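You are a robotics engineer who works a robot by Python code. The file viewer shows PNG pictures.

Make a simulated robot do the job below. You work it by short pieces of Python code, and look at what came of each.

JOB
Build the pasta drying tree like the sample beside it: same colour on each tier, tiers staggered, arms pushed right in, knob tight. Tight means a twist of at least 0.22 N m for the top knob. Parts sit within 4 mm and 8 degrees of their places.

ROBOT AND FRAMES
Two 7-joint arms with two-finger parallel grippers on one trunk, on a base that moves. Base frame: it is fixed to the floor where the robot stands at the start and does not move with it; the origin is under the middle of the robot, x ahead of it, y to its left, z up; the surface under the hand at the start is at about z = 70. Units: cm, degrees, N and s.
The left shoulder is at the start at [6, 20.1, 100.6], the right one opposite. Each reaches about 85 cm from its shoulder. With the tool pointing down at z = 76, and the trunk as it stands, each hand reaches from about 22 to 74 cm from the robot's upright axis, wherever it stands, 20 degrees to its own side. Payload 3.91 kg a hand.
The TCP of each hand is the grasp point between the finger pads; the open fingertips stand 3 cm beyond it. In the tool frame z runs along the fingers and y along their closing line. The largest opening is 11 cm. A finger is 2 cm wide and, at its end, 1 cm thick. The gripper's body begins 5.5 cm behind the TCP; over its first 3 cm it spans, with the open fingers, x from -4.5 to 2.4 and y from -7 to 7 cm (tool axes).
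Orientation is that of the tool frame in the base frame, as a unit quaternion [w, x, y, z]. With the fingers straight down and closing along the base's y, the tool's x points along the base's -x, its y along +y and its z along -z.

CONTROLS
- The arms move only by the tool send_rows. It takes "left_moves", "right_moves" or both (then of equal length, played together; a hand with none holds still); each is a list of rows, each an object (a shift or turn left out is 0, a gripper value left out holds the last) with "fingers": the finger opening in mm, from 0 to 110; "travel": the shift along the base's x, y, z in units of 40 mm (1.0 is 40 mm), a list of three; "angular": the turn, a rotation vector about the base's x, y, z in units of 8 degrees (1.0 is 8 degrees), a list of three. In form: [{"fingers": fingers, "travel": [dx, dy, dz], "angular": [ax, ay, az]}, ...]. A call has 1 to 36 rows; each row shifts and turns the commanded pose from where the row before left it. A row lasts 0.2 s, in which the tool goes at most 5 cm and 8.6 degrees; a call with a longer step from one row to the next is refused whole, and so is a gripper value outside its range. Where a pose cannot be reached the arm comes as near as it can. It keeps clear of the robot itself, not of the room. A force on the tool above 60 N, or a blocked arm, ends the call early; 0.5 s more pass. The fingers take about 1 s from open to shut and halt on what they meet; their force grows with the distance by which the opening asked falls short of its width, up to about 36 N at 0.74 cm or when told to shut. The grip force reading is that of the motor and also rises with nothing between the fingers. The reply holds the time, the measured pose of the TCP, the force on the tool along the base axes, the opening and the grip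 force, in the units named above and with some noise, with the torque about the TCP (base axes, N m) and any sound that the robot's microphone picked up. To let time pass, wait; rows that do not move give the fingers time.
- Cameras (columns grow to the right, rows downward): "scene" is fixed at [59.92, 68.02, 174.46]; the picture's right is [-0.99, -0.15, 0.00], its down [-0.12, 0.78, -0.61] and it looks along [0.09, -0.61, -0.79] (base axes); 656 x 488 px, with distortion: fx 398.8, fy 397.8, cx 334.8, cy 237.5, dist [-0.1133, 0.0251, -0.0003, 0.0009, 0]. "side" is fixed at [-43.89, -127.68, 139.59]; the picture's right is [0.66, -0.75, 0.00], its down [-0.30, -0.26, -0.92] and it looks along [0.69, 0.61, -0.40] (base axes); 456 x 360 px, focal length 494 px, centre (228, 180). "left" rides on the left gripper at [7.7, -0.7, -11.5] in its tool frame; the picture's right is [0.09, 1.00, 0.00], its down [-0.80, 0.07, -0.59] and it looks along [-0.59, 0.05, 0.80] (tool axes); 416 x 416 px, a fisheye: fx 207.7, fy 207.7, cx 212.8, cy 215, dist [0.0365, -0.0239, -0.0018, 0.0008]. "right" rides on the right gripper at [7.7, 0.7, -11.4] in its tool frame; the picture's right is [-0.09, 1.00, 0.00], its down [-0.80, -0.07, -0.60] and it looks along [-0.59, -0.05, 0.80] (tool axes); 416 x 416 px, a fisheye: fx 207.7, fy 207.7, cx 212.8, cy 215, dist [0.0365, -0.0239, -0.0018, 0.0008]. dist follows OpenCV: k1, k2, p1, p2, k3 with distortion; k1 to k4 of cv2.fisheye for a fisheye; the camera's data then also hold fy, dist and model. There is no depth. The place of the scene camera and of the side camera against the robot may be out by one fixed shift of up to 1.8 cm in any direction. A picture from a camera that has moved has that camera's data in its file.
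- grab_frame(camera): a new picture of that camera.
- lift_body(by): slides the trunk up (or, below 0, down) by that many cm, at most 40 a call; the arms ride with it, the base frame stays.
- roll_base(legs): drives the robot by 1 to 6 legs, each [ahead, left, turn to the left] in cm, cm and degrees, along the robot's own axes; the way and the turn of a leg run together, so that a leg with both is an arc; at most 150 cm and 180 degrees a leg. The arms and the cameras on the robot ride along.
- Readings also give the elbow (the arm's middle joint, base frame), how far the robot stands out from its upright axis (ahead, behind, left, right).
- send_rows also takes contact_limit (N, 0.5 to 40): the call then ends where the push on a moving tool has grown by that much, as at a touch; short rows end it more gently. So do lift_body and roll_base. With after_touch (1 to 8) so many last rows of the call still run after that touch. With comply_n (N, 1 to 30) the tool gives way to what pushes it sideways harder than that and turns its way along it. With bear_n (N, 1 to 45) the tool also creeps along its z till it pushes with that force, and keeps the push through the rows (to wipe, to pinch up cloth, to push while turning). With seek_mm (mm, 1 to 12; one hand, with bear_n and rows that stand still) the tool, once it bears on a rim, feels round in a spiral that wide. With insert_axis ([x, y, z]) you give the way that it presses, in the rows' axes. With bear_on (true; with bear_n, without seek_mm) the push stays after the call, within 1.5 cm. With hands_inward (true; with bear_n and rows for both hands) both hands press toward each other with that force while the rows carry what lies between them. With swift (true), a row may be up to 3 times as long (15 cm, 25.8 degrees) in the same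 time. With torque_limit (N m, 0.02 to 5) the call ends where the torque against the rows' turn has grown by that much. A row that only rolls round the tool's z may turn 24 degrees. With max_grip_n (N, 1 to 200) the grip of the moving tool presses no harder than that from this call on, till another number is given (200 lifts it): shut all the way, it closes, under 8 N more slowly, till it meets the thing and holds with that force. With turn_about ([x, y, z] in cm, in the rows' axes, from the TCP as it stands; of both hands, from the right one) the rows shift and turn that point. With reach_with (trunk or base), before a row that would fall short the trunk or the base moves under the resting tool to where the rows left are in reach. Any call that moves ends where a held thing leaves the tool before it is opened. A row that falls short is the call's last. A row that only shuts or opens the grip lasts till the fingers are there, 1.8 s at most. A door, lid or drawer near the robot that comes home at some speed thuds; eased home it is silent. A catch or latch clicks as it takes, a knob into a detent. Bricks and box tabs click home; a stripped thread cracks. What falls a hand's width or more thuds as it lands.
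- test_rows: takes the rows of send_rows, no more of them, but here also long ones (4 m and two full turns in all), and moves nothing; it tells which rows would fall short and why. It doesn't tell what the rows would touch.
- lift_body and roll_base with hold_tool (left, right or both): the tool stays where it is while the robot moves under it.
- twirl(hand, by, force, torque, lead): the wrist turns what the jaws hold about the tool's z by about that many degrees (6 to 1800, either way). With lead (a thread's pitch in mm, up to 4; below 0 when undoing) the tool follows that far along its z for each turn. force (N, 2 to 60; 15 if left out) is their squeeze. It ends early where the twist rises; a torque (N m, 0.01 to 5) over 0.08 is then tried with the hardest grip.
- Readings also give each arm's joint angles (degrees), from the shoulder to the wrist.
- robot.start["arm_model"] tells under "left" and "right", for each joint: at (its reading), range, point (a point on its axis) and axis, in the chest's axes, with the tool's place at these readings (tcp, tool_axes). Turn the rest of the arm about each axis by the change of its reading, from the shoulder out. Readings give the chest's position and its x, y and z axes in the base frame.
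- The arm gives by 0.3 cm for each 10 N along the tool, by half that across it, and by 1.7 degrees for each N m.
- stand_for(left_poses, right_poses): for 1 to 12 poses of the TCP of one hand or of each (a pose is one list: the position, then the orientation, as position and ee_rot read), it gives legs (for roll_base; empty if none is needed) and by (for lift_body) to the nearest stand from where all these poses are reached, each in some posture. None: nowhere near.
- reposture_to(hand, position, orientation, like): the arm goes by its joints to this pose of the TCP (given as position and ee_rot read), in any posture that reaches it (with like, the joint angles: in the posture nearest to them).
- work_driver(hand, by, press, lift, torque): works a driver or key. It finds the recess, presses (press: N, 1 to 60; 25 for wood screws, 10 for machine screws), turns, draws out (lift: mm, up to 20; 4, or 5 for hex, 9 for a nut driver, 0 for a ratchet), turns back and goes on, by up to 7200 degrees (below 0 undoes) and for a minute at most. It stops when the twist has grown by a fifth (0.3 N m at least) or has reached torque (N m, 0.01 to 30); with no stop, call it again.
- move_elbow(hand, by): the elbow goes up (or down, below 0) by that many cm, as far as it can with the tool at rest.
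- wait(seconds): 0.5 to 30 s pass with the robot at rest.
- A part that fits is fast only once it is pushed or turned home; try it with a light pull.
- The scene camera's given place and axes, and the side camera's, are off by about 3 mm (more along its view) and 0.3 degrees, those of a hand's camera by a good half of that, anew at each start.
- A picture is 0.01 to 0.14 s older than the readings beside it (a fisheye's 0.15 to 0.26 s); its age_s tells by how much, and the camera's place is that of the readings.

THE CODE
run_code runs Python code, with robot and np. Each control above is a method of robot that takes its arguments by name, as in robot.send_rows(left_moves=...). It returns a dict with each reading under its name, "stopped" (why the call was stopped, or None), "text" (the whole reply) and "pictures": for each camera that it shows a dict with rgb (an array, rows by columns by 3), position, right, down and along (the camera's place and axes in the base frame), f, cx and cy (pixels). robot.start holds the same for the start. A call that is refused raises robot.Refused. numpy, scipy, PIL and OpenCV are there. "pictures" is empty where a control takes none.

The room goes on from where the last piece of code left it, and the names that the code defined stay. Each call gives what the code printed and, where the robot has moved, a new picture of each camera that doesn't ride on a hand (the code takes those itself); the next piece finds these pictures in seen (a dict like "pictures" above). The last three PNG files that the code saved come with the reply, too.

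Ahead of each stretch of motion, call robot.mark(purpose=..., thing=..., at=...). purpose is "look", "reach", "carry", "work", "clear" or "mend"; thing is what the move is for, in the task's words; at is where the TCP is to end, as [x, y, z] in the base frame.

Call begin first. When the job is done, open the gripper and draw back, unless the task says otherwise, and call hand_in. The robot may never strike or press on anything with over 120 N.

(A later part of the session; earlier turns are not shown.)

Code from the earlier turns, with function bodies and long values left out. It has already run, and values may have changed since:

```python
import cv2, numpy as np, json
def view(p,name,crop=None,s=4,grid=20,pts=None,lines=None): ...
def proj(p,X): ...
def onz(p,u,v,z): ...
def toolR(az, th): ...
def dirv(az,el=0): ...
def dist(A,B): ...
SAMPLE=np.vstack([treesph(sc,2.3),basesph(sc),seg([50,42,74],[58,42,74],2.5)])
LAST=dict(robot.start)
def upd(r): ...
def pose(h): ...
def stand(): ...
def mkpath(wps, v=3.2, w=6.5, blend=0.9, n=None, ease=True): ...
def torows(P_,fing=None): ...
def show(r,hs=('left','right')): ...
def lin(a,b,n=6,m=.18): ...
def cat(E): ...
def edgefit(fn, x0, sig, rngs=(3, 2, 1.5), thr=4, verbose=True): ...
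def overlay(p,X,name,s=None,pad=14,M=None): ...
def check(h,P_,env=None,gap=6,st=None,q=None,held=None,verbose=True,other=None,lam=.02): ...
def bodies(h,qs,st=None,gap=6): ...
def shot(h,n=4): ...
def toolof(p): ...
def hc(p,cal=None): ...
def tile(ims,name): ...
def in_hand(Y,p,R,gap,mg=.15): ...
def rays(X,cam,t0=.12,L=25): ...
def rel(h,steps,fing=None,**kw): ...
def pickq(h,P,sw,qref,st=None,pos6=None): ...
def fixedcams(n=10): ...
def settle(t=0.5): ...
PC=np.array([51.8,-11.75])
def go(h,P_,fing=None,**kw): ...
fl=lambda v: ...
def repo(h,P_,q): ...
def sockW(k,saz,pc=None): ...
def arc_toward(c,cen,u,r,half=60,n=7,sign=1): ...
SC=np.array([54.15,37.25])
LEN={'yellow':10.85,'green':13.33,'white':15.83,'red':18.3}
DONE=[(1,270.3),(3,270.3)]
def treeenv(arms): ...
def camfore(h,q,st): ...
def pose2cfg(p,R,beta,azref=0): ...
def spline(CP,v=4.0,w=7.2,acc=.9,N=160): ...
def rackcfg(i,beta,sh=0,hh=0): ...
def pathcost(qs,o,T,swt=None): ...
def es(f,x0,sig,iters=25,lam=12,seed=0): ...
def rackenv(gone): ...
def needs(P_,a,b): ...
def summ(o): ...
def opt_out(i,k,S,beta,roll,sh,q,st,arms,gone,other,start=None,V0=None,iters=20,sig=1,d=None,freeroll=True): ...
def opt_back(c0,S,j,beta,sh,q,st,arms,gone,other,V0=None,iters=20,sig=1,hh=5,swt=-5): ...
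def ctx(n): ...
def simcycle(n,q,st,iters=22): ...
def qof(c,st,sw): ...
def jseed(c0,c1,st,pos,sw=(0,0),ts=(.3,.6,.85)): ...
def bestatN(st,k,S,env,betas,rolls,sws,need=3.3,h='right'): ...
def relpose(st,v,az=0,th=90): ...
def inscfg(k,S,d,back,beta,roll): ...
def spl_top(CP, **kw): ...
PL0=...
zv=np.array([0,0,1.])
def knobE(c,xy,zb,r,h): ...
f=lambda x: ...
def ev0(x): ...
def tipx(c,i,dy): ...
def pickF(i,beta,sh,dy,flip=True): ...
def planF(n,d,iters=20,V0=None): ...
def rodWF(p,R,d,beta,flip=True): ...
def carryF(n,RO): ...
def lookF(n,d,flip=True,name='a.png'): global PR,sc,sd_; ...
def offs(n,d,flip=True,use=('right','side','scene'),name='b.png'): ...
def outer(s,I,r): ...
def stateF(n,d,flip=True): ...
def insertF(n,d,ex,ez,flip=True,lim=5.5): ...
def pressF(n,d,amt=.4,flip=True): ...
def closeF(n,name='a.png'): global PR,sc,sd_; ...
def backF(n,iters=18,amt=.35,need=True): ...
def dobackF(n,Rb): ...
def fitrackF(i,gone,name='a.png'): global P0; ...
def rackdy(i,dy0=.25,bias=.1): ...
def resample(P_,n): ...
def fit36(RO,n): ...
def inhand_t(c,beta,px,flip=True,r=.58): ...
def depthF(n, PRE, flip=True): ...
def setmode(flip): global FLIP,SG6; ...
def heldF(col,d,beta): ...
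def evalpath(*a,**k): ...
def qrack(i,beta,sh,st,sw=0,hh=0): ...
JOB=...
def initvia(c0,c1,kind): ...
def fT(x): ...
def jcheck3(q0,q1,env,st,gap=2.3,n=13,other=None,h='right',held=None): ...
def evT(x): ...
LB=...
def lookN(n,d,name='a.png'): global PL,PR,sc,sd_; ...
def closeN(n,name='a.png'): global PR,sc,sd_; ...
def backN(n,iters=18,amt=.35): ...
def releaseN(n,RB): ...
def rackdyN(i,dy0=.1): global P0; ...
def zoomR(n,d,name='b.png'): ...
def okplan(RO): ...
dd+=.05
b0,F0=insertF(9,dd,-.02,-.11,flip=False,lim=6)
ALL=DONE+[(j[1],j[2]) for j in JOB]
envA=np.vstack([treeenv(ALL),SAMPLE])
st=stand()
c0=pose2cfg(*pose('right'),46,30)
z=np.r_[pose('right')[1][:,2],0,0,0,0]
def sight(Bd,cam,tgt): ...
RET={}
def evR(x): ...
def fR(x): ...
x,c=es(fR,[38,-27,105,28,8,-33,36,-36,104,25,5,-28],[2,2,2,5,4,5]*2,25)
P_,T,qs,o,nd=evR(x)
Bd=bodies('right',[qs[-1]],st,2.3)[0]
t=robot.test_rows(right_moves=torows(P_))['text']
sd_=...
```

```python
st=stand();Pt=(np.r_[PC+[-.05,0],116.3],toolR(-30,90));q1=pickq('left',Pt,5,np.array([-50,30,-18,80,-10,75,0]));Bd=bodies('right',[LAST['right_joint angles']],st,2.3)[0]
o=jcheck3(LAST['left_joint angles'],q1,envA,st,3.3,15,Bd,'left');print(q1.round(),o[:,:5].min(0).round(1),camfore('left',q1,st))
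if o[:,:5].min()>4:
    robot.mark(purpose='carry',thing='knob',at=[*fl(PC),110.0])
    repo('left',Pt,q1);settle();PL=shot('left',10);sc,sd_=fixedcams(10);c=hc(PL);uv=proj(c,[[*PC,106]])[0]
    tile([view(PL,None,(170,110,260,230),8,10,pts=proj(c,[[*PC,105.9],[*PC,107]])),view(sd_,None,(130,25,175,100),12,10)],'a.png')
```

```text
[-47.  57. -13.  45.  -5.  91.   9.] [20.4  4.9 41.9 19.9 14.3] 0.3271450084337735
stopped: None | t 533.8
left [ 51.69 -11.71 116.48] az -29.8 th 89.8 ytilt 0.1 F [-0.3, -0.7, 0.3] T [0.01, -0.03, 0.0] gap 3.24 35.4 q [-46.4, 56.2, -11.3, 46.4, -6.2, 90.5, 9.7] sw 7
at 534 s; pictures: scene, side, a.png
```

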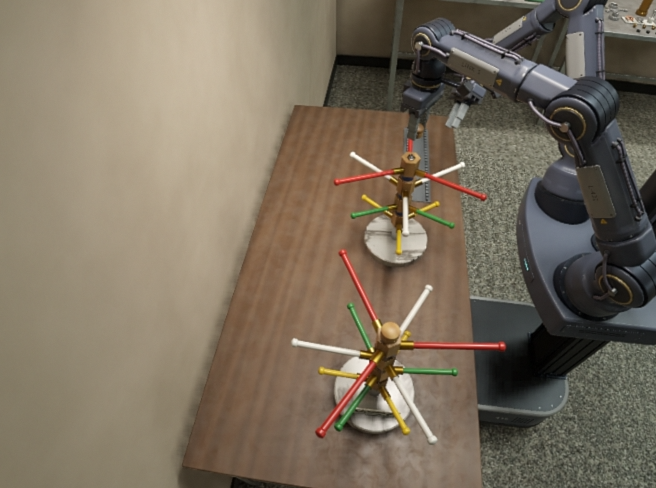

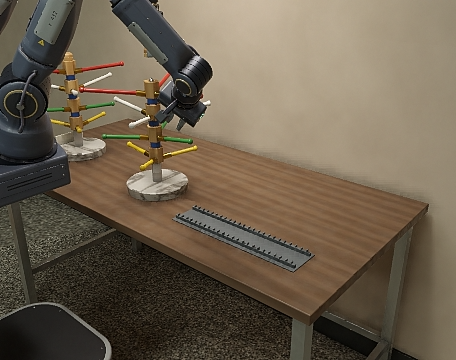

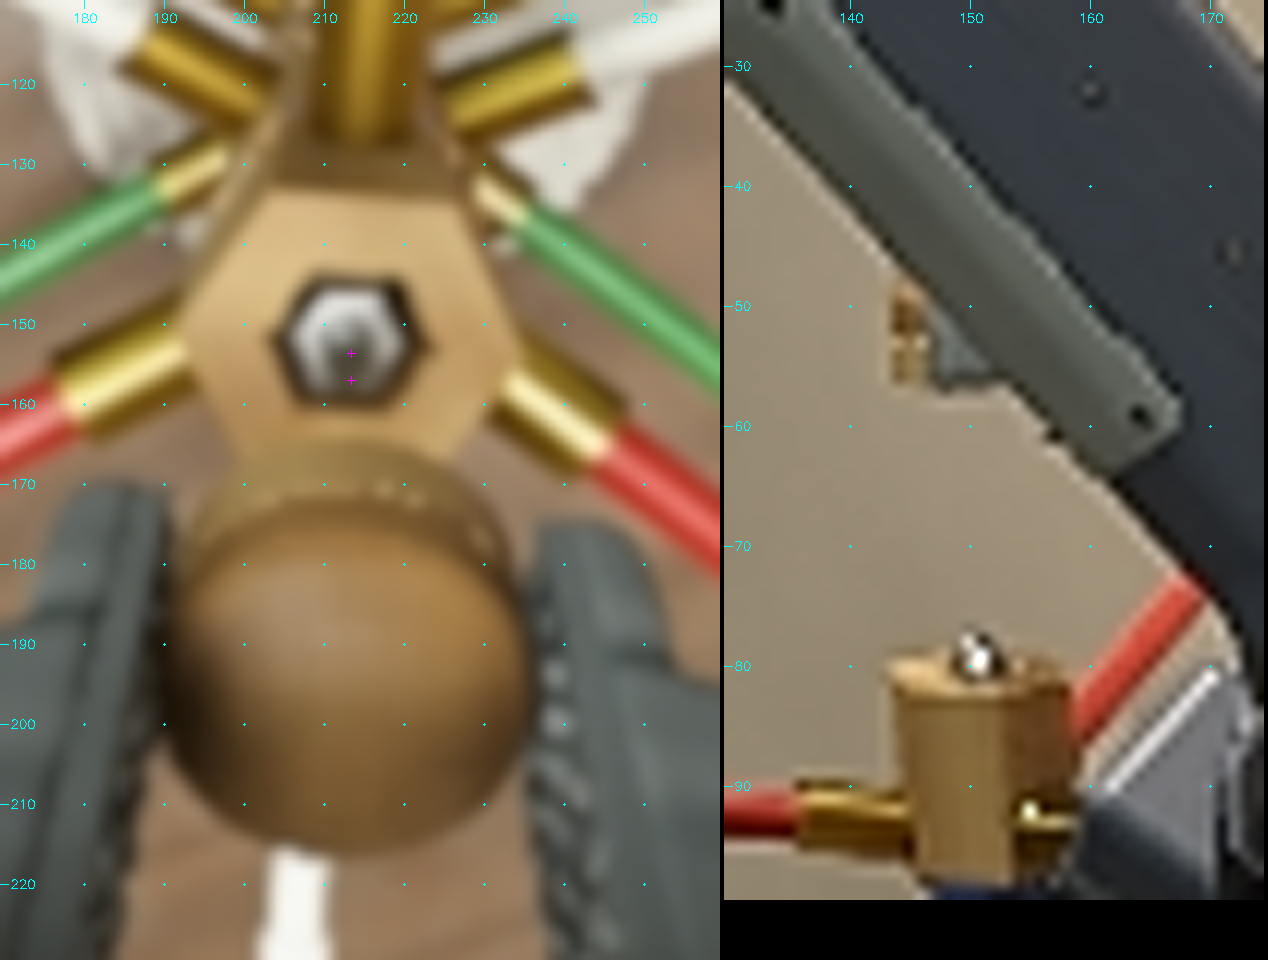

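```python
def hexE(cen,af,az,n=4,ks=range(6)):
    V=[cen+af/2/np.cos(np.radians(30))*dirv(az+30+60*k) for k in range(7)];return cat([lin(V[k],V[k+1],n,.22) for k in ks])
def fittop(P,name):
    c=hc(P);pt,Rt=P['tcp'],toolof(P);X0=np.vstack([hexE(np.r_[PC,105.92],4.27,30.3)[0],hexE(np.r_[PC,105.92],1.92,30.3,3)[0]]);Y=rays(X0,c['position']);T_=(Y-pt)@Rt
    ok=~(in_hand(Y,pt,Rt,P['gap'],.15)|((np.hypot(T_[...,0],T_[...,1])<1.85)&(T_[...,2]<3.4)&(T_[...,2]>.8)&(P['gap']<3.5))).any(1)
    def f(x):
        X,T=cat([hexE(np.r_[x[:3]],4.27,x[3]),hexE(np.r_[x[:3]],x[4],x[3],3)]);return [(c,X[ok],T[ok])]
    x,M=edgefit(f,[*PC,105.92,30.3,1.92],[.4,.4,.06,3,.08],rngs=(3,2,1.5),thr=3);print(' in tool',((x[:3]-pt)@Rt).round(2));return x,overlay(c,f(x)[0][1],name,s=10)
xa,ia=fittop(PL,None);xb,ib=fittop(PL0,None)
c=hc(PL);pL,RL=pose('left')
def knobT(x):
    b=pL+RL@np.r_[x[:2],x[2]];u=-RL[:,2];return [(c,*cat([arc_toward(c,b,u,1.69,45,8),arc_toward(c,b+2.13*u,u,1.69,60,10,-1)]))]
xk,M=edgefit(knobT,[0,-.05,3.29],[.3,.3,.05],rngs=(3,2,1.5),thr=2);tile([ia,ib,overlay(c,knobT(xk)[0][1],None,s=9)],'a.png')
print('stud top px on z=106.9',onz(c,213.2,154.6,106.9),'tcp',pL,'z axis',RL[:,2])
```

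```text
fit [51.674, -11.714, 105.921, 30.168, 2.02] sd [0.018, 0.011, 0.051, 0.886, 0.021] n 35 / 35 mad px 0.09
 in tool [ 0.04  0.   10.57]
fit [51.718, -11.76, 106.134, 30.139, 2.106] sd [0.027, 0.007, 0.04, 0.678, 0.017] n 37 / 42 mad px 0.21
 in tool [ 0.04 -0.15  0.56]
fit [-0.026, -0.043, 3.271] sd [0.021, 0.013, 0.034] n 18 / 18 mad px 0.10
stud top px on z=106.9 [ 51.56 -11.67 106.9 ] tcp [ 51.68 -11.72 116.49] z axis [ 0. -0. -1.]
at 534 s; pictures: none, as the robot has not moved
```

```python
corr=RL@np.array([.05,.04,0]);S_=[.3,.5,.5,.5,.5,.5,.5,.5,.5,.4,.35,.3,.25,.2,.2,.15,.15,.15,.15,.15,.15,.15,.15,.15,.15,.15];print(sum(S_))
robot.mark(purpose='carry',thing='knob',at=[*fl(PC),109.9])
r=rel('left',[list(np.array([0,0,-s])+corr/5*(j<5)) for j,s in enumerate(S_)],contact_limit=4);settle();show(LAST,['left'])
for k_ in [k_ for k_ in LAST if k_.startswith('stopped in')]: del LAST[k_]
PL=shot('left',8);sc,sd_=fixedcams(12);uv=proj(sc,[[*PC,107]])[0]
tile([view(PL,None,(170,120,260,230),7,10),view(sd_,None,(135,55,170,100),16,10),view(sc,None,(uv[0]-20,uv[1]-25,uv[0]+20,uv[1]+25),14,10)],'a.png')
```

```text
7.65
stopped: stopped in row 23 (left hand): the force on the tool changed by as much as was asked; the commanded pose now lies on the row's line, as far along as the tool got | t 539.3
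left [ 51.8  -11.65 109.7 ] az -29.8 th 89.8 ytilt 0.1 F [0.0, 0.5, -0.2] T [0.0, -0.02, -0.01] gap 3.24 35.2 q [-45.4, 57.3, -11.2, 56.6, -6.5, 79.0, 10.3] sw 7
{"left joints allow a turn about the tool's z of": [200.0, -180.0], 'stopped in row 23 (left hand)': "the force on the tool changed by as much as was asked; the commanded pose now lies on the row's line, as far along as the tool got"}
stopped: None | t 539.8
left [ 51.8  -11.65 109.7 ] az -29.8 th 89.8 ytilt 0.1 F [0.6, 2.2, 0.0] T [-0.03, 0.0, 0.0] gap 3.24 36.0 q [-45.4, 57.3, -11.2, 56.6, -6.5, 79.1, 10.3] sw 7
{"left joints allow a turn about the tool's z of": [200.0, -180.0], "right joints allow a turn about the tool's z of": [90.0, -280.0], 'left_mean force': [0.41, 1.21, -0.46], 'right_mean force': [-0.02, -0.21, 0.24], 'the right tool went since the first touch': [-0.13, -0.11, 0.09], 'stopped in row 23 (left hand)': "the force on the tool changed by as much as was asked; the commanded pose now lies on the row's line, as far along as the tool got"}
at 540 s; pictures: scene, side, a.png
```

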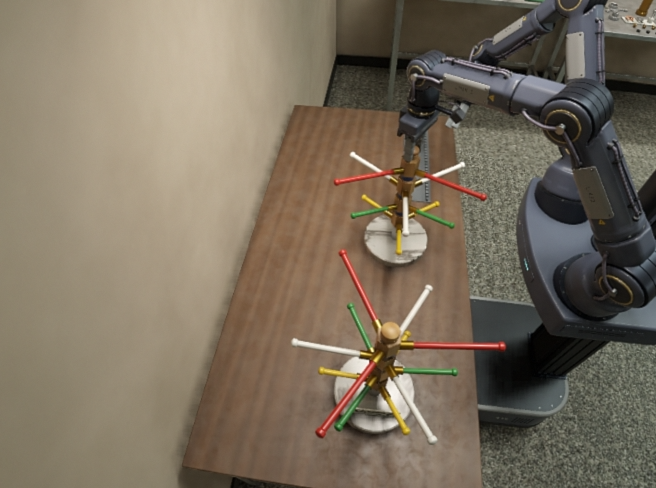

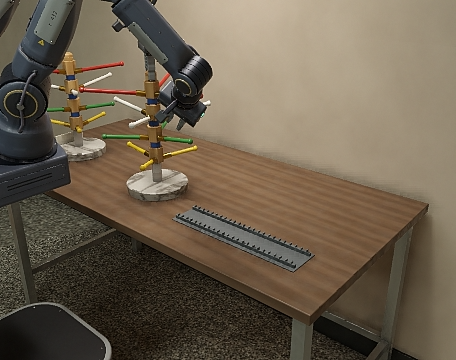

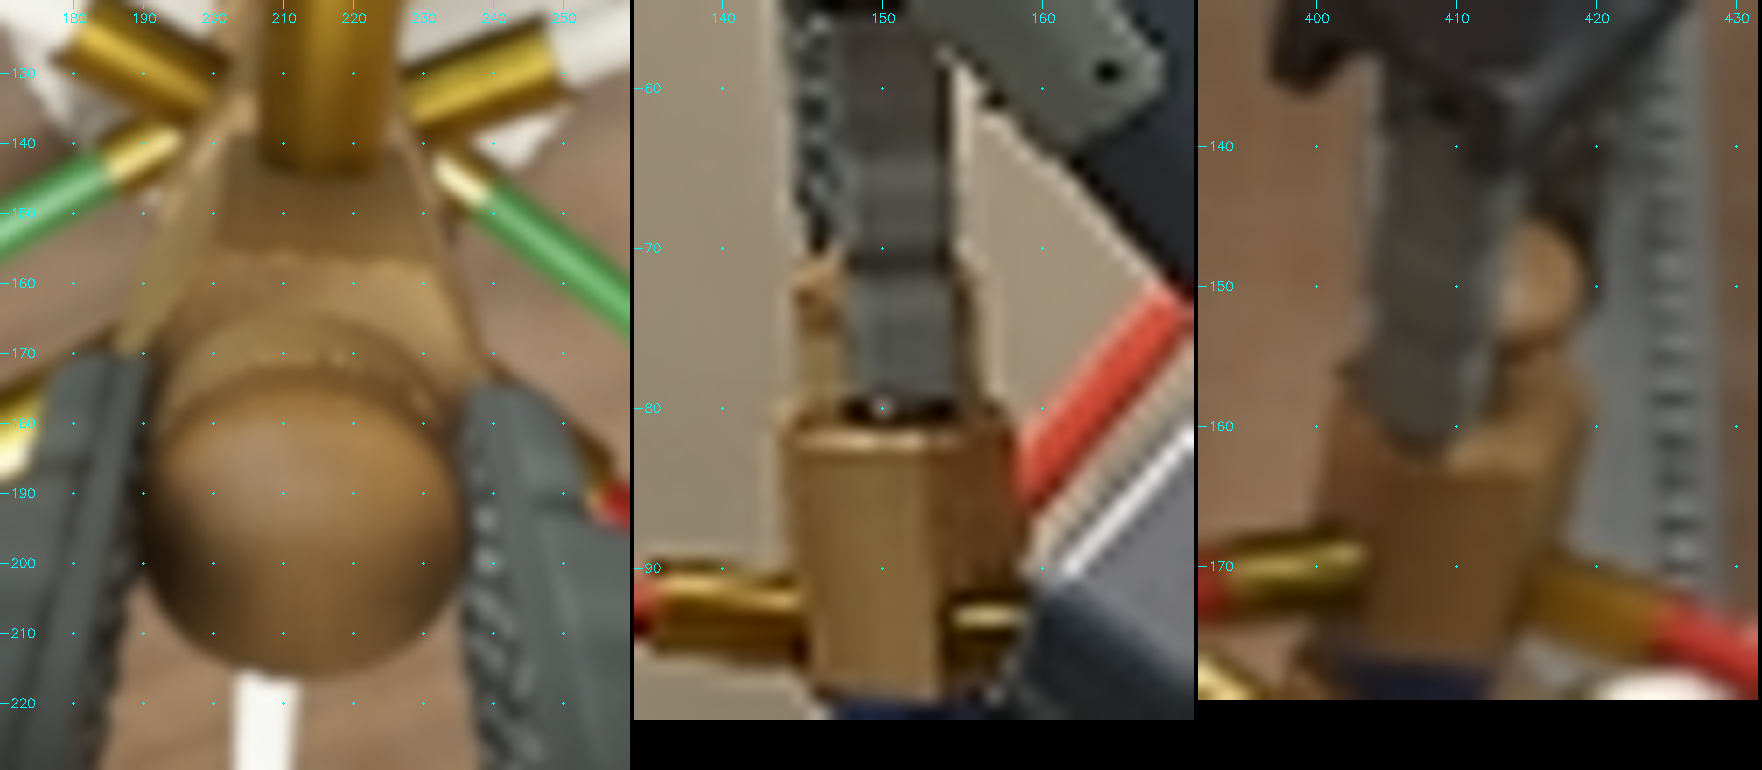

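```python
LAST.pop('the right tool went since the first touch',None)
robot.mark(purpose='work',thing='knob',at=[*fl(PC),109.3])
zt=pose('left')[1][:,2];z0=pose('left')[0][2]
rows=[{}]*2+[{'angular':fl(zt*a/8)} for a in(6,12,17,19,19,19,19,19,19,17,10,4)]+[{}]*2
r=upd(robot.send_rows(left_moves=rows,bear_n=5,torque_limit=0.15));show(r,['left']);print(pose('left')[0][2]-z0,r['text'][-250:])
PL=shot('left',8);sc,sd_=fixedcams(12);uv=proj(sc,[[*PC,107]])[0]
tile([view(PL,None,(170,120,260,230),7,10),view(sd_,None,(135,55,170,100),16,10),view(sc,None,(uv[0]-20,uv[1]-25,uv[0]+20,uv[1]+25),14,10)],'a.png')
```

```text
stopped: None | t 543.2
left [ 52.04 -11.76 109.49] az 150.2 th 90.8 ytilt 0.0 F [5.8, -3.5, 4.7] T [-0.1, -0.14, 0.05] gap 3.24 35.2 q [-29.3, 58.6, 24.5, 57.2, -35.3, 83.3, -155.5] sw 37
{'left_mean force': [6.46, -4.0, 5.01], 'right_mean force': [0.48, 0.0, 0.09], "left joints allow a turn about the tool's z of": [20.0, -360.0]}
-0.21000000000000796 , -360.0]
trunk travel left (down, up): [-56.3, 2.7]
robot x, y, heading: [1.82, 0.69, 0.2]
stands out: [59.4, 28.7, 29.4, 56.5]
chest position: [2.31, 0.69, 111.74]
chest axes: [[1.0, -0.0004, -0.0023], [0.0004, 1.0, 0.0017], [0.0023, -0.0017, 1.0]]
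at 543 s; pictures: scene, side, a.png
```

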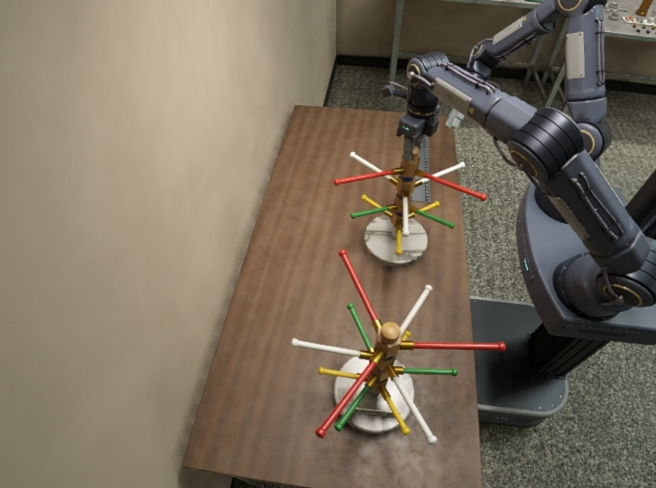

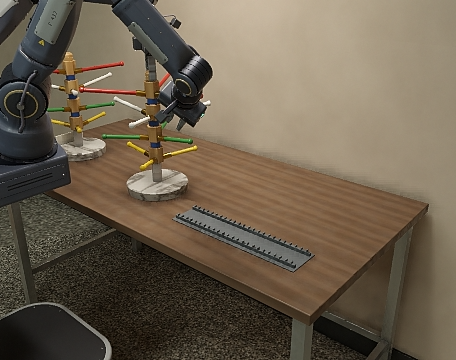

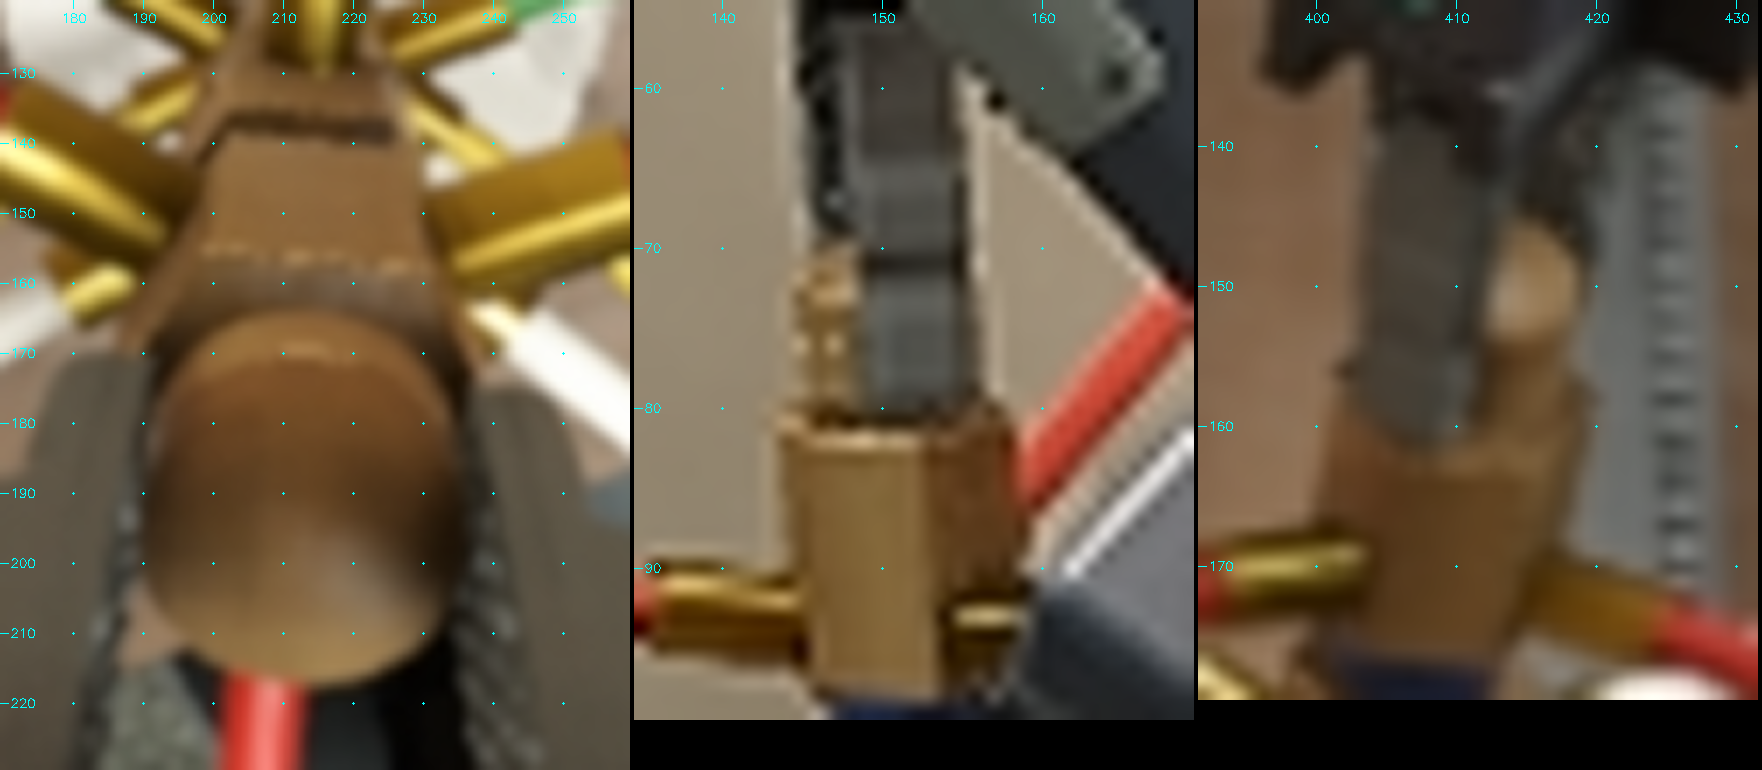

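```python
r=rel('left',[[.04,-.017,.13]]*3+[[0,0,0]]*3);print(r['left_mean force'])
```

```text
stopped: None | t 544.5
left [ 52.05 -11.77 109.49] az 150.2 th 90.4 ytilt 0.0 F [2.9, -1.6, -3.9] T [-0.1, -0.13, 0.02] gap 3.24 36.1 q [-29.4, 59.0, 24.5, 56.4, -35.1, 84.0, -155.7] sw 37
{'left_mean force': [2.72, -0.78, -3.23], 'right_mean force': [-0.46, 0.1, 0.28], "left joints allow a turn about the tool's z of": [20.0, -360.0]}
[2.72, -0.78, -3.23]
at 545 s; pictures: scene, side
```

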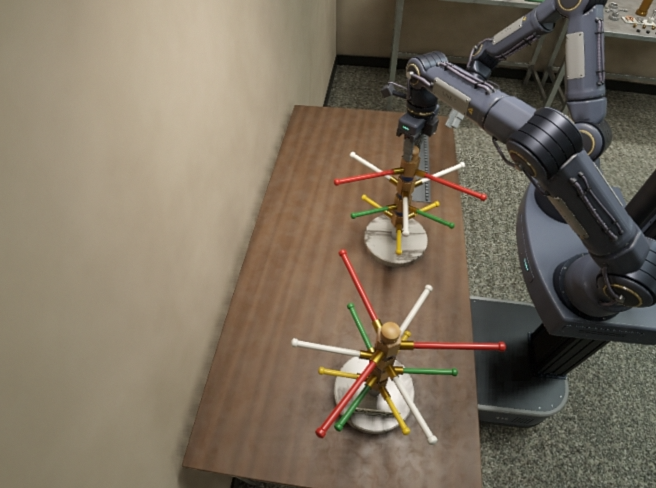

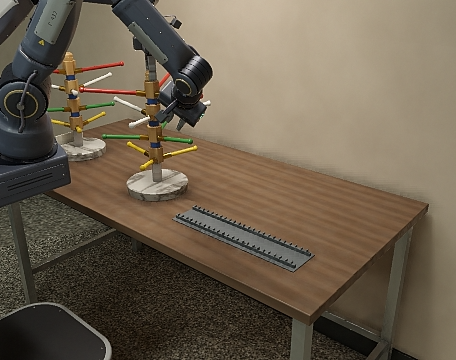

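```python
robot.mark(purpose='work',thing='knob',at=[*fl(PC),109.3])
r=upd(robot.twirl(hand='left',by=1080,force=15,torque=0.3,lead=1.5));show(r,['left']);print(r['text'][-700:])
settle();PL=shot('left',8);sc,sd_=fixedcams(12);uv=proj(sc,[[*PC,107]])[0]
tile([view(PL,None,(170,120,260,230),7,10),view(sd_,None,(135,55,170,100),16,10),view(sc,None,(uv[0]-20,uv[1]-25,uv[0]+20,uv[1]+25),14,10)],'a.png')
```

```text
stopped: None | t 603.4
left [ 51.8  -11.58 109.31] az 149.4 th 90.9 ytilt 0.6 F [-0.5, 0.2, -0.1] T [0.0, -0.01, 0.0] gap 5.16 0.0 q [-27.1, 59.0, 28.2, 58.1, -37.8, 83.3, -155.0] sw 40
{'left_mean force': [0.22, -0.51, -0.08], 'right_mean force': [-0.14, -0.07, 0.04], 'fingers rolled': 900.0, 'strokes': 6}
[-27.1, 59.0, 28.2, 58.1, -37.8, 83.3, -155.0]
left_elbow: [33.74, 14.61, 132.6]
right_position: [38.7, -36.66, 101.97]
right_ee_rot: [0.228, -0.116, 0.907, 0.333]
right_wrist_force: [-0.4, 0.3, 0.5]
right_mean force: [-0.14, -0.07, 0.04]
right_ft_torque: [0.01, -0.03, 0.0]
right_finger_gap: 2.27
right_gripper_force: 0.1
right_joint angles: [35.6, 18.8, -16.9, 106.6, -140.9, -67.6, 90.2]
right_elbow: [16.82, -35.92, 139.65]
trunk travel left (down, up): [-56.3, 2.7]
robot x, y, heading: [1.82, 0.7, 0.2]
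stands out: [59.3, 28.7, 29.4, 56.5]
chest position: [2.26, 0.73, 111.74]
chest axes: [[1.0, -0.0003, -0.0019], [0.0003, 1.0, 0.0014], [0.0019, -0.0014, 1.0]]
fingers rolled: 900.0
strokes: 6
at 604 s; pictures: scene, side, a.png
```

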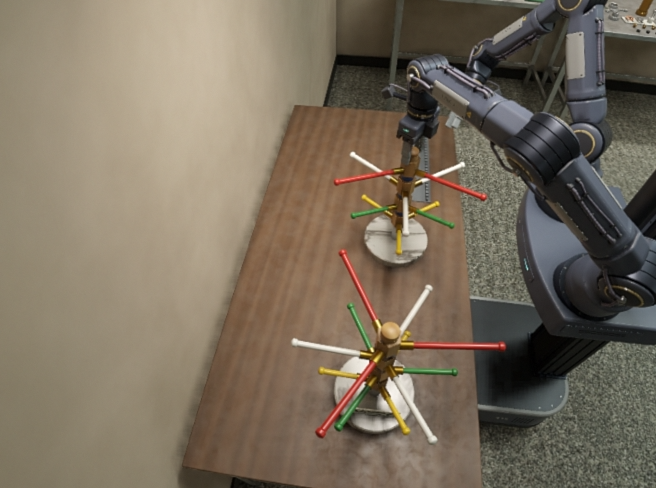

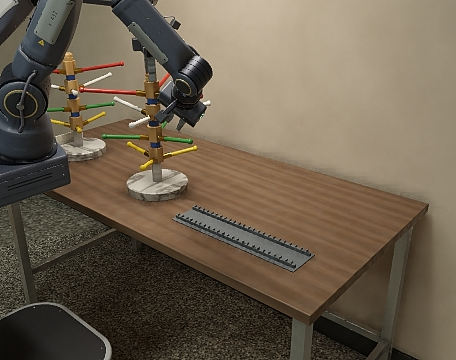

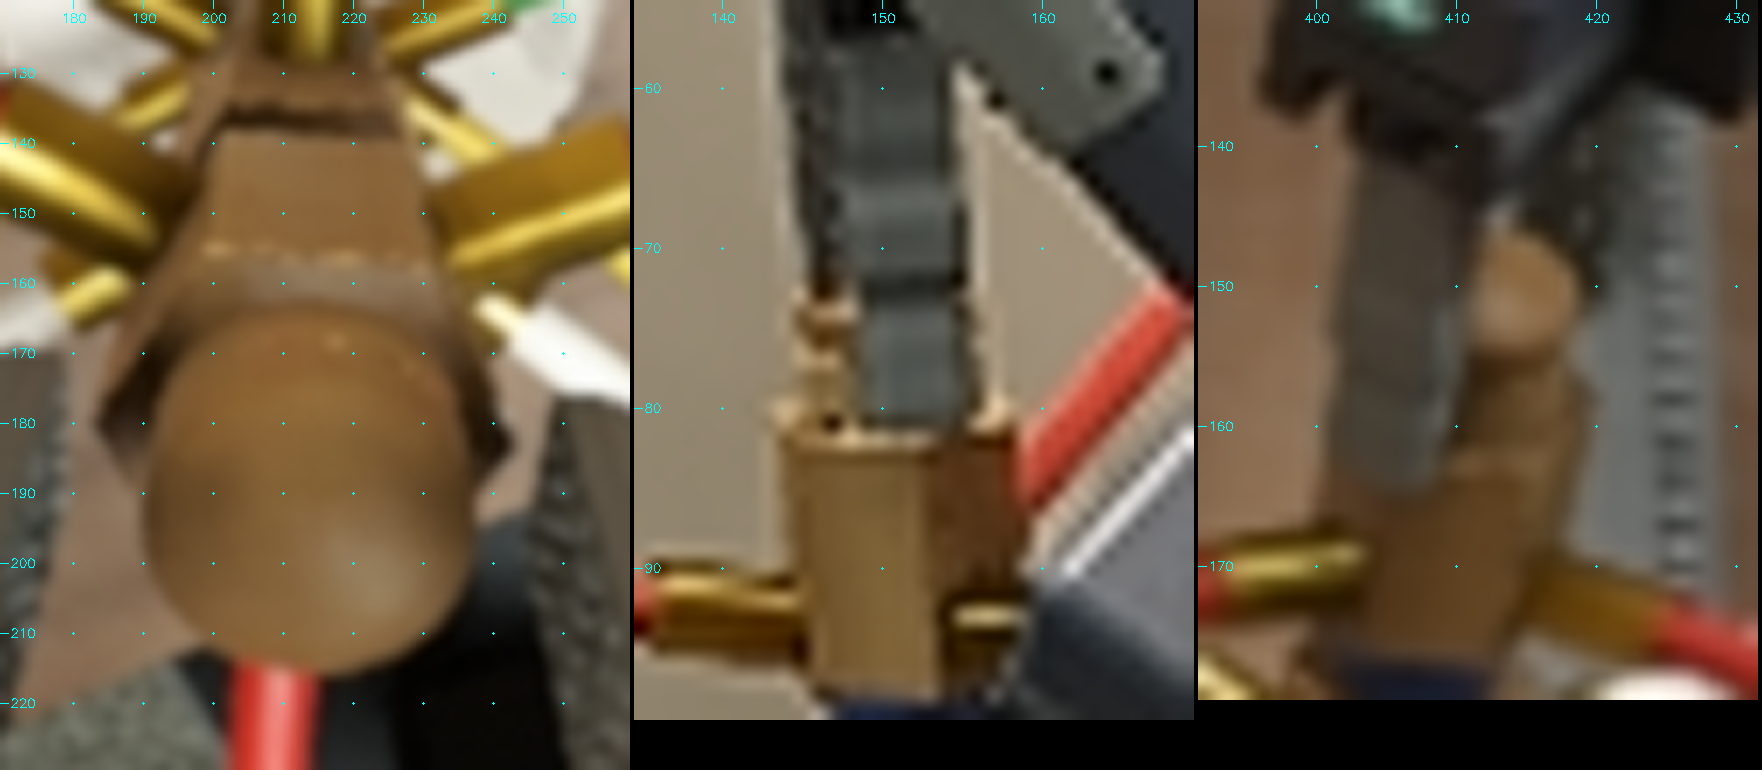

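```python
print(r['text'][:300]);print([k for k in r if k not in robot.start])
sc,sd_=fixedcams(24);uv=proj(sd_,[[*SC,107]])[0];PRk=shot('right',6)
tile([view(sd_,None,(138,62,164,90),28,10),view(sd_,None,(uv[0]-13,uv[1]-14,uv[0]+13,uv[1]+14),28,10)],'a.png')
c=hc(PL);pL,RL=pose('left')
def f(x):
    cen=np.r_[x[:2],105.95];Xh,Th=hexE(cen,4.27,30.3,5,(3,4,5));b=cen+[0,0,x[2]]
    return [(c,Xh,Th),(c,*cat([arc_toward(c,b,zv,1.69,60,10),arc_toward(c,b+2.13*zv,zv,1.69,80,14,-1)]))]
x,M=edgefit(f,[*pL[:2],.1],[.3,.3,.3],rngs=(3,2,1.5),thr=1.5);overlay(c,np.vstack([e[1] for e in f(x)]),'b.png',s=10);print(((np.r_[x[:2],106]-pL)@RL).round(2))
```

```text
clock: 603.4
left_position: [51.8, -11.58, 109.31]
left_ee_rot: [0.007, 0.964, -0.264, 0.006]
left_wrist_force: [-0.5, 0.2, -0.1]
left_mean force: [0.22, -0.51, -0.08]
left_ft_torque: [0.0, -0.01, 0.0]
left_finger_gap: 5.16
left_gripper_force: 0.0
left_joint angles: [-27.1, 59.0, 28.2, 58.1, -37.8, 
['left_mean force', 'right_mean force', 'fingers rolled', 'strokes']
fit [51.986, -11.744, 0.26] sd [0.013, 0.011, 0.029] n 36 / 39 mad px 0.33
[0.19 0.01 3.31]
at 604 s; pictures: a.png, b.png
```

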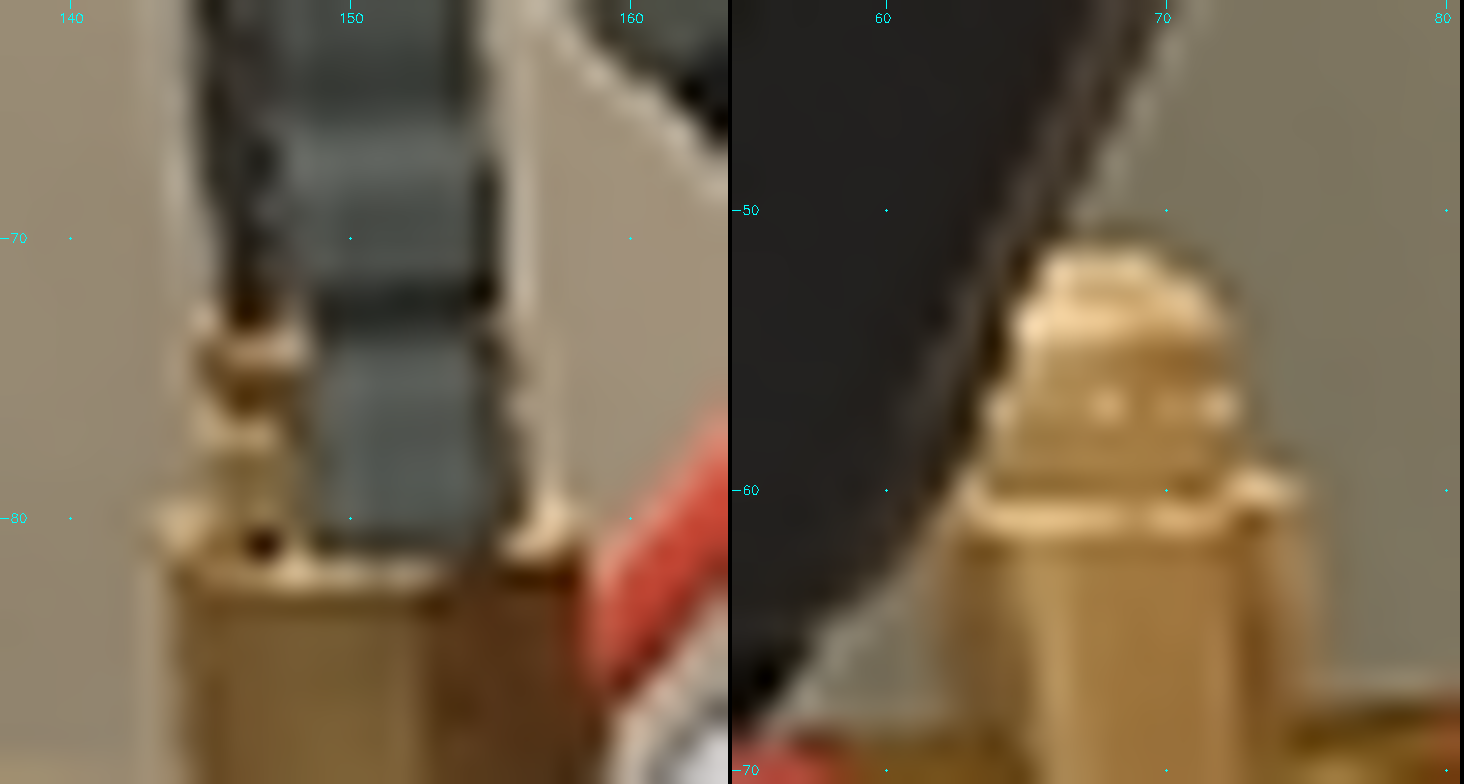

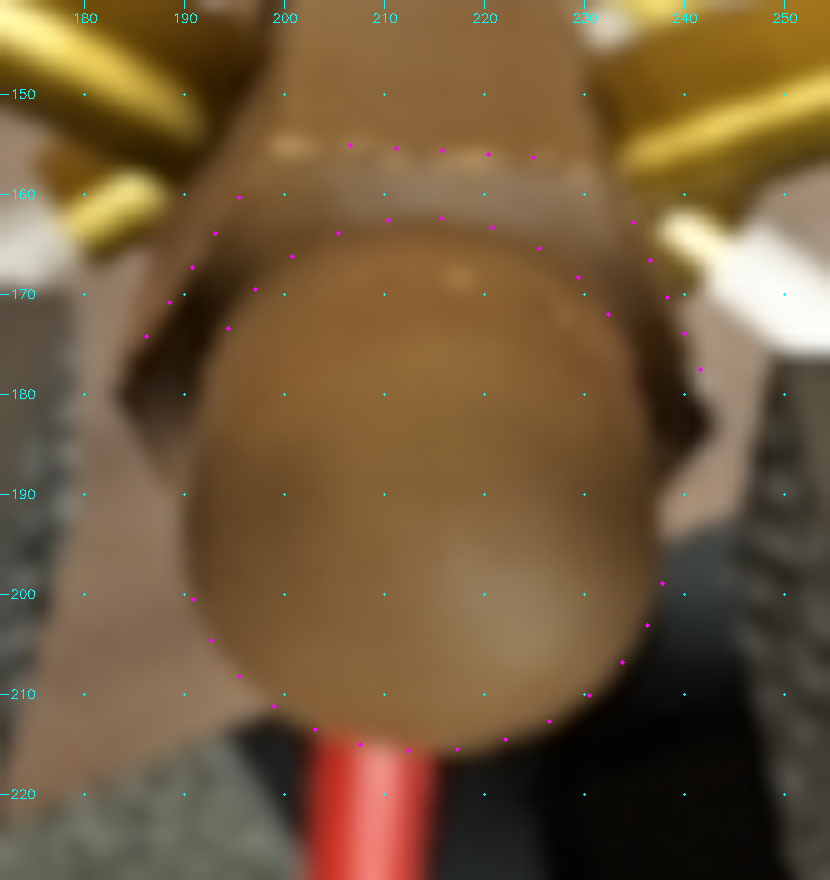

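```python
robot.mark(purpose='work',thing='knob',at=[*fl(PC),109.2])
r=upd(robot.twirl(hand='left',by=540,force=15,torque=0.3,lead=1.2));show(r,['left']);print({k:r[k] for k in r if k not in robot.start and k!='pictures'});print(r['text'][-400:])
settle();PL=shot('left',8);sc,sd_=fixedcams(20);uv=proj(sc,[[*PC,107]])[0]
tile([view(PL,None,(170,120,260,230),7,10),view(sd_,None,(138,62,164,90),26,10),view(sc,None,(uv[0]-20,uv[1]-25,uv[0]+20,uv[1]+25),14,10)],'a.png')
```

```text
stopped: the twist at the wrist rose to the torque asked for | t 652.0
left [ 51.92 -11.79 109.28] az -84.5 th 88.8 ytilt 0.2 F [-1.1, 0.7, -0.4] T [-0.02, -0.01, 0.02] gap 5.13 0.0 q [-37.2, 56.7, 5.8, 57.6, -19.6, 78.9, -37.6] sw 21
{'left_mean force': [-0.03, -0.18, -0.23], 'right_mean force': [0.09, -0.07, -0.19], 'fingers rolled': 410.0, 'strokes': 5}
{'left_mean force': [-0.03, -0.18, -0.23], 'right_mean force': [0.09, -0.07, -0.19], 'fingers rolled': 410.0, 'strokes': 5}
, 106.6, -140.9, -67.6, 90.2]
right_elbow: [16.82, -35.92, 139.65]
trunk travel left (down, up): [-56.3, 2.7]
robot x, y, heading: [1.82, 0.7, 0.2]
stands out: [55.6, 28.7, 29.7, 56.5]
chest position: [2.26, 0.72, 111.74]
chest axes: [[1.0, -0.0003, -0.0018], [0.0003, 1.0, 0.0015], [0.0018, -0.0015, 1.0]]
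fingers rolled: 410.0
strokes: 5
stopped: the twist at the wrist rose to the torque asked for
at 652 s; pictures: scene, side, a.png
```

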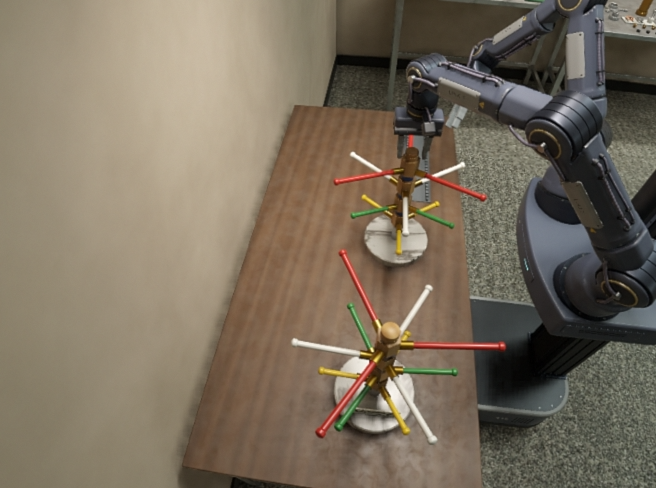

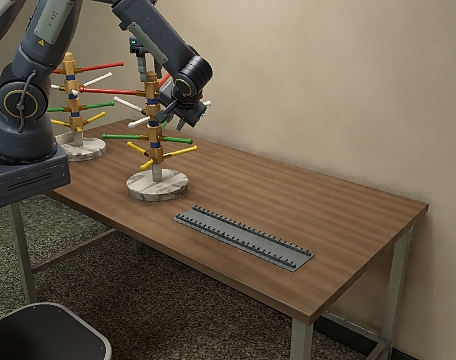

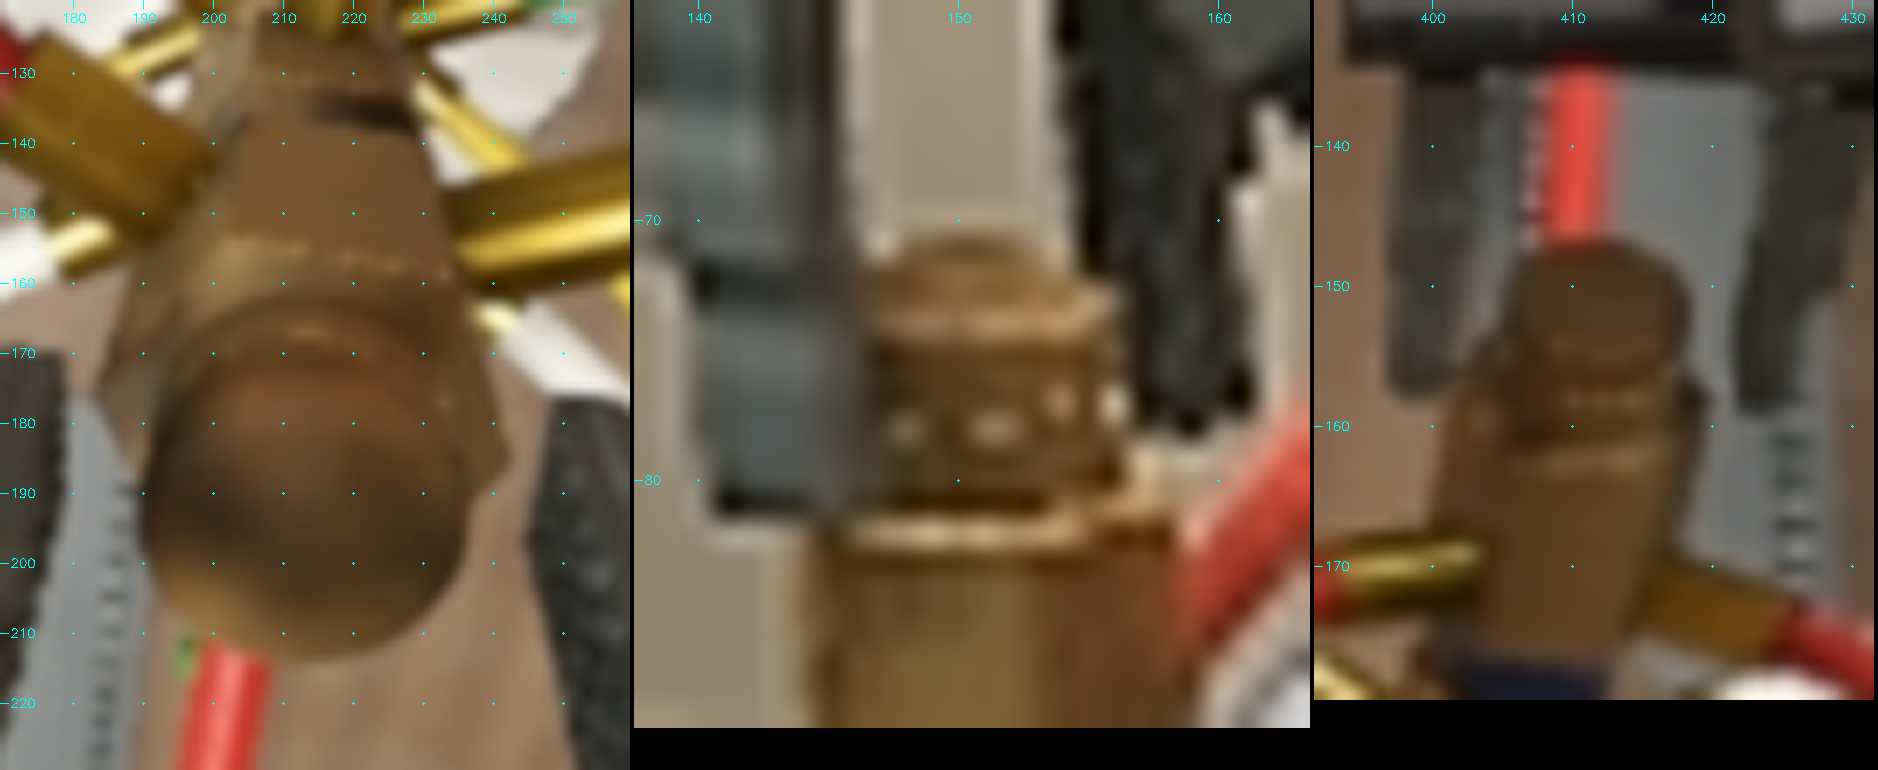

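```python
import inspect
print(pose('left'))
print(pose('right'))
print(LEN, ALL)
```

```text
(array([ 51.92, -11.79, 109.28]), array([[-0.09,  1.  ,  0.01],
       [ 1.  ,  0.09, -0.02],
       [-0.02,  0.  , -1.  ]]))
(array([ 38.7 , -36.66, 101.97]), array([[-0.87, -0.36,  0.34],
       [-0.06,  0.75,  0.66],
       [-0.49,  0.55, -0.67]]))
{'yellow': 10.85, 'green': 13.33, 'white': 15.83, 'red': 18.3} [(1, 270.3), (3, 270.3), (0, 330.3), (1, 30.3), (2, 330.3), (3, 30.3), (0, 90.3), (2, 90.3), (1, 150.3), (3, 150.3), (0, 210.3), (2, 210.3)]
at 652 s; pictures: none, as the robot has not moved
```

```python
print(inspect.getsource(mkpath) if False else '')
p0,R0=pose('left')
wps=[(p0,R0),(p0+np.array([0,0,6.5]),R0),(np.array([42.0,4.0,119.0]),R0)]
try:
    P=mkpath(wps,v=3.0)
    print(len(P))
    for p,R in P: print(np.round(p,2))
    check('left',P,env=envA,gap=5.2)
except Exception as e:
    import traceback; traceback.print_exc()
```

```text
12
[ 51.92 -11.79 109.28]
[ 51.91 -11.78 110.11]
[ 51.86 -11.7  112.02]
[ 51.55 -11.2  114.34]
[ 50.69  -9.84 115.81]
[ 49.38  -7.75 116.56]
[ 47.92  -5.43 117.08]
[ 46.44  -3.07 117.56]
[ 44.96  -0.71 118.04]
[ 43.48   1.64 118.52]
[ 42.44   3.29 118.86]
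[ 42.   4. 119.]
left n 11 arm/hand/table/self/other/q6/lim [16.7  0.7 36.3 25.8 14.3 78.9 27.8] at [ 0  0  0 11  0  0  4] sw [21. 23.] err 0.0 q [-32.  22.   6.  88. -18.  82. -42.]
at 652 s; pictures: none, as the robot has not moved
```

```python
robot.mark(purpose='clear',thing='knob',at=[42.0,4.0,119.0])
r=go('left',P)
print(pose('left')[0])
sc,sd_=fixedcams()
for p,n in [(sc,'sc'),(sd_,'sd')]:
    print(n,proj(p,np.array([51.8,-11.75,95.])),proj(p,np.array([SC[0],SC[1],95.])))
```

```text
stopped: None | t 655.0
left [ 42.     4.16 118.83] az -84.6 th 88.8 ytilt 0.2 F [-0.6, -0.3, 1.0] T [-0.04, 0.01, 0.01] gap 5.13 0.0 q [-31.5, 22.0, 6.7, 88.9, -17.7, 81.3, -42.1] sw 23
{"left joints allow a turn about the tool's z of": [140.0, -280.0]}
[ 42.     4.16 118.83]
sc [[405.17 187.86]] [[382.89 357.28]]
sd [[152.86 115.45]] [[71.78 89.58]]
at 655 s; pictures: scene, side
```

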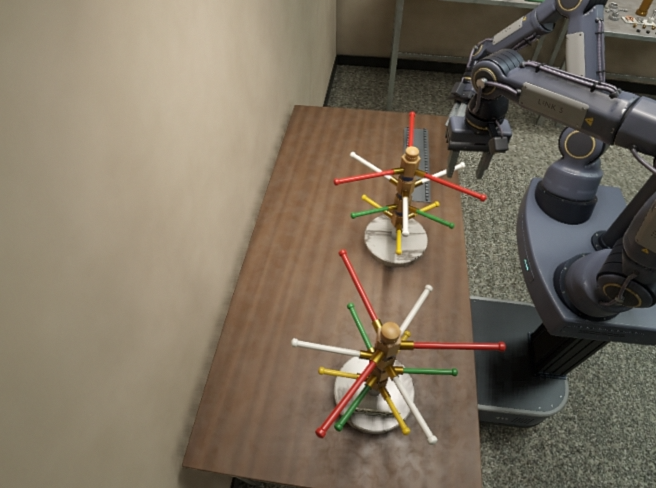

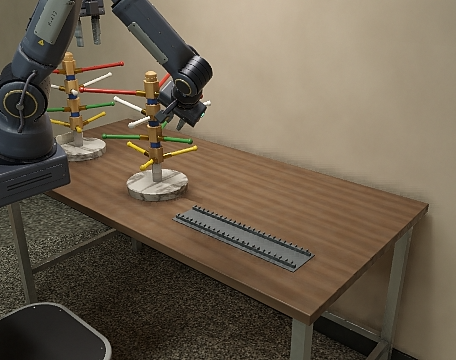

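```python
cols=['yellow','green','white','red']
print(sockW(3,270.3))
pts=[]
for k,S in ALL:
    o=sockW(k,S)
    m,ax=o[0],o[1]
    ax=np.array(ax); 
    if ax.ndim==2: ax=ax[:,2]
    tip=np.array(m)+ax*(LEN[cols[k]]+0.45)
    pts.append(tip); print(k,S,np.round(m,2),np.round(tip,2))
pts=np.array(pts)
L=shot('left')
try:
    a=view(sc,'v1.png',crop=(320,100,500,280),s=6,grid=0,pts=pts)
except Exception as e:
    import traceback; traceback.print_exc()
try:
    b=view(sd_,'v2.png',crop=(40,40,230,210),s=6,grid=0,pts=None)
    c=view(L,'v3.png',s=2,grid=0,pts=pts)
except Exception as e:
    import traceback; traceback.print_exc()
```

```text
(array([ 51.81, -13.88, 102.05]), array([ 0.01, -0.98,  0.18]), array([ 51.83, -16.68, 102.56]))
1 270.3 [ 51.81 -13.88  88.05] [ 51.88 -27.44  90.54]
3 270.3 [ 51.81 -13.88 102.05] [ 51.91 -32.33 105.43]
0 330.3 [ 53.65 -12.81  81.05] [ 63.31 -18.31  83.09]
1 30.3 [ 53.64 -10.67  88.05] [65.35 -3.83 90.54]
2 330.3 [ 53.65 -12.81  95.05] [ 67.56 -20.74  97.99]
3 30.3 [ 53.64 -10.67 102.05] [ 69.57  -1.37 105.43]
0 90.3 [51.79 -9.62 81.05] [51.73  1.5  83.09]
2 90.3 [51.79 -9.62 95.05] [51.7   6.4  97.99]
1 150.3 [ 49.95 -10.69  88.05] [38.17 -3.98 90.54]
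3 150.3 [ 49.95 -10.69 102.05] [ 33.93  -1.55 105.43]
0 210.3 [ 49.96 -12.83  81.05] [ 40.36 -18.43  83.09]
2 210.3 [ 49.96 -12.83  95.05] [ 36.13 -20.91  97.99]
Traceback (most recent call last):
  File "code198", line 14, in <module>
    a=view(sc,'v1.png',crop=(320,100,500,280),s=6,grid=0,pts=pts)
  File "code2", line 26, in view
    for q in pts: cv2.drawMarker(im,f(*q),(255,0,255),cv2.MARKER_CROSS,9,1)
                                    ~^^^^
TypeError: view.<locals>.<lambda>() takes 2 positional arguments but 3 were given
Traceback (most recent call last):
  File "code198", line 19, in <module>
    c=view(L,'v3.png',s=2,grid=0,pts=pts)
  File "code2", line 26, in view
    for q in pts: cv2.drawMarker(im,f(*q),(255,0,255),cv2.MARKER_CROSS,9,1)
                                    ~^^^^
TypeError: view.<locals>.<lambda>() takes 2 positional arguments but 3 were given
at 655 s; pictures: v2.png
```

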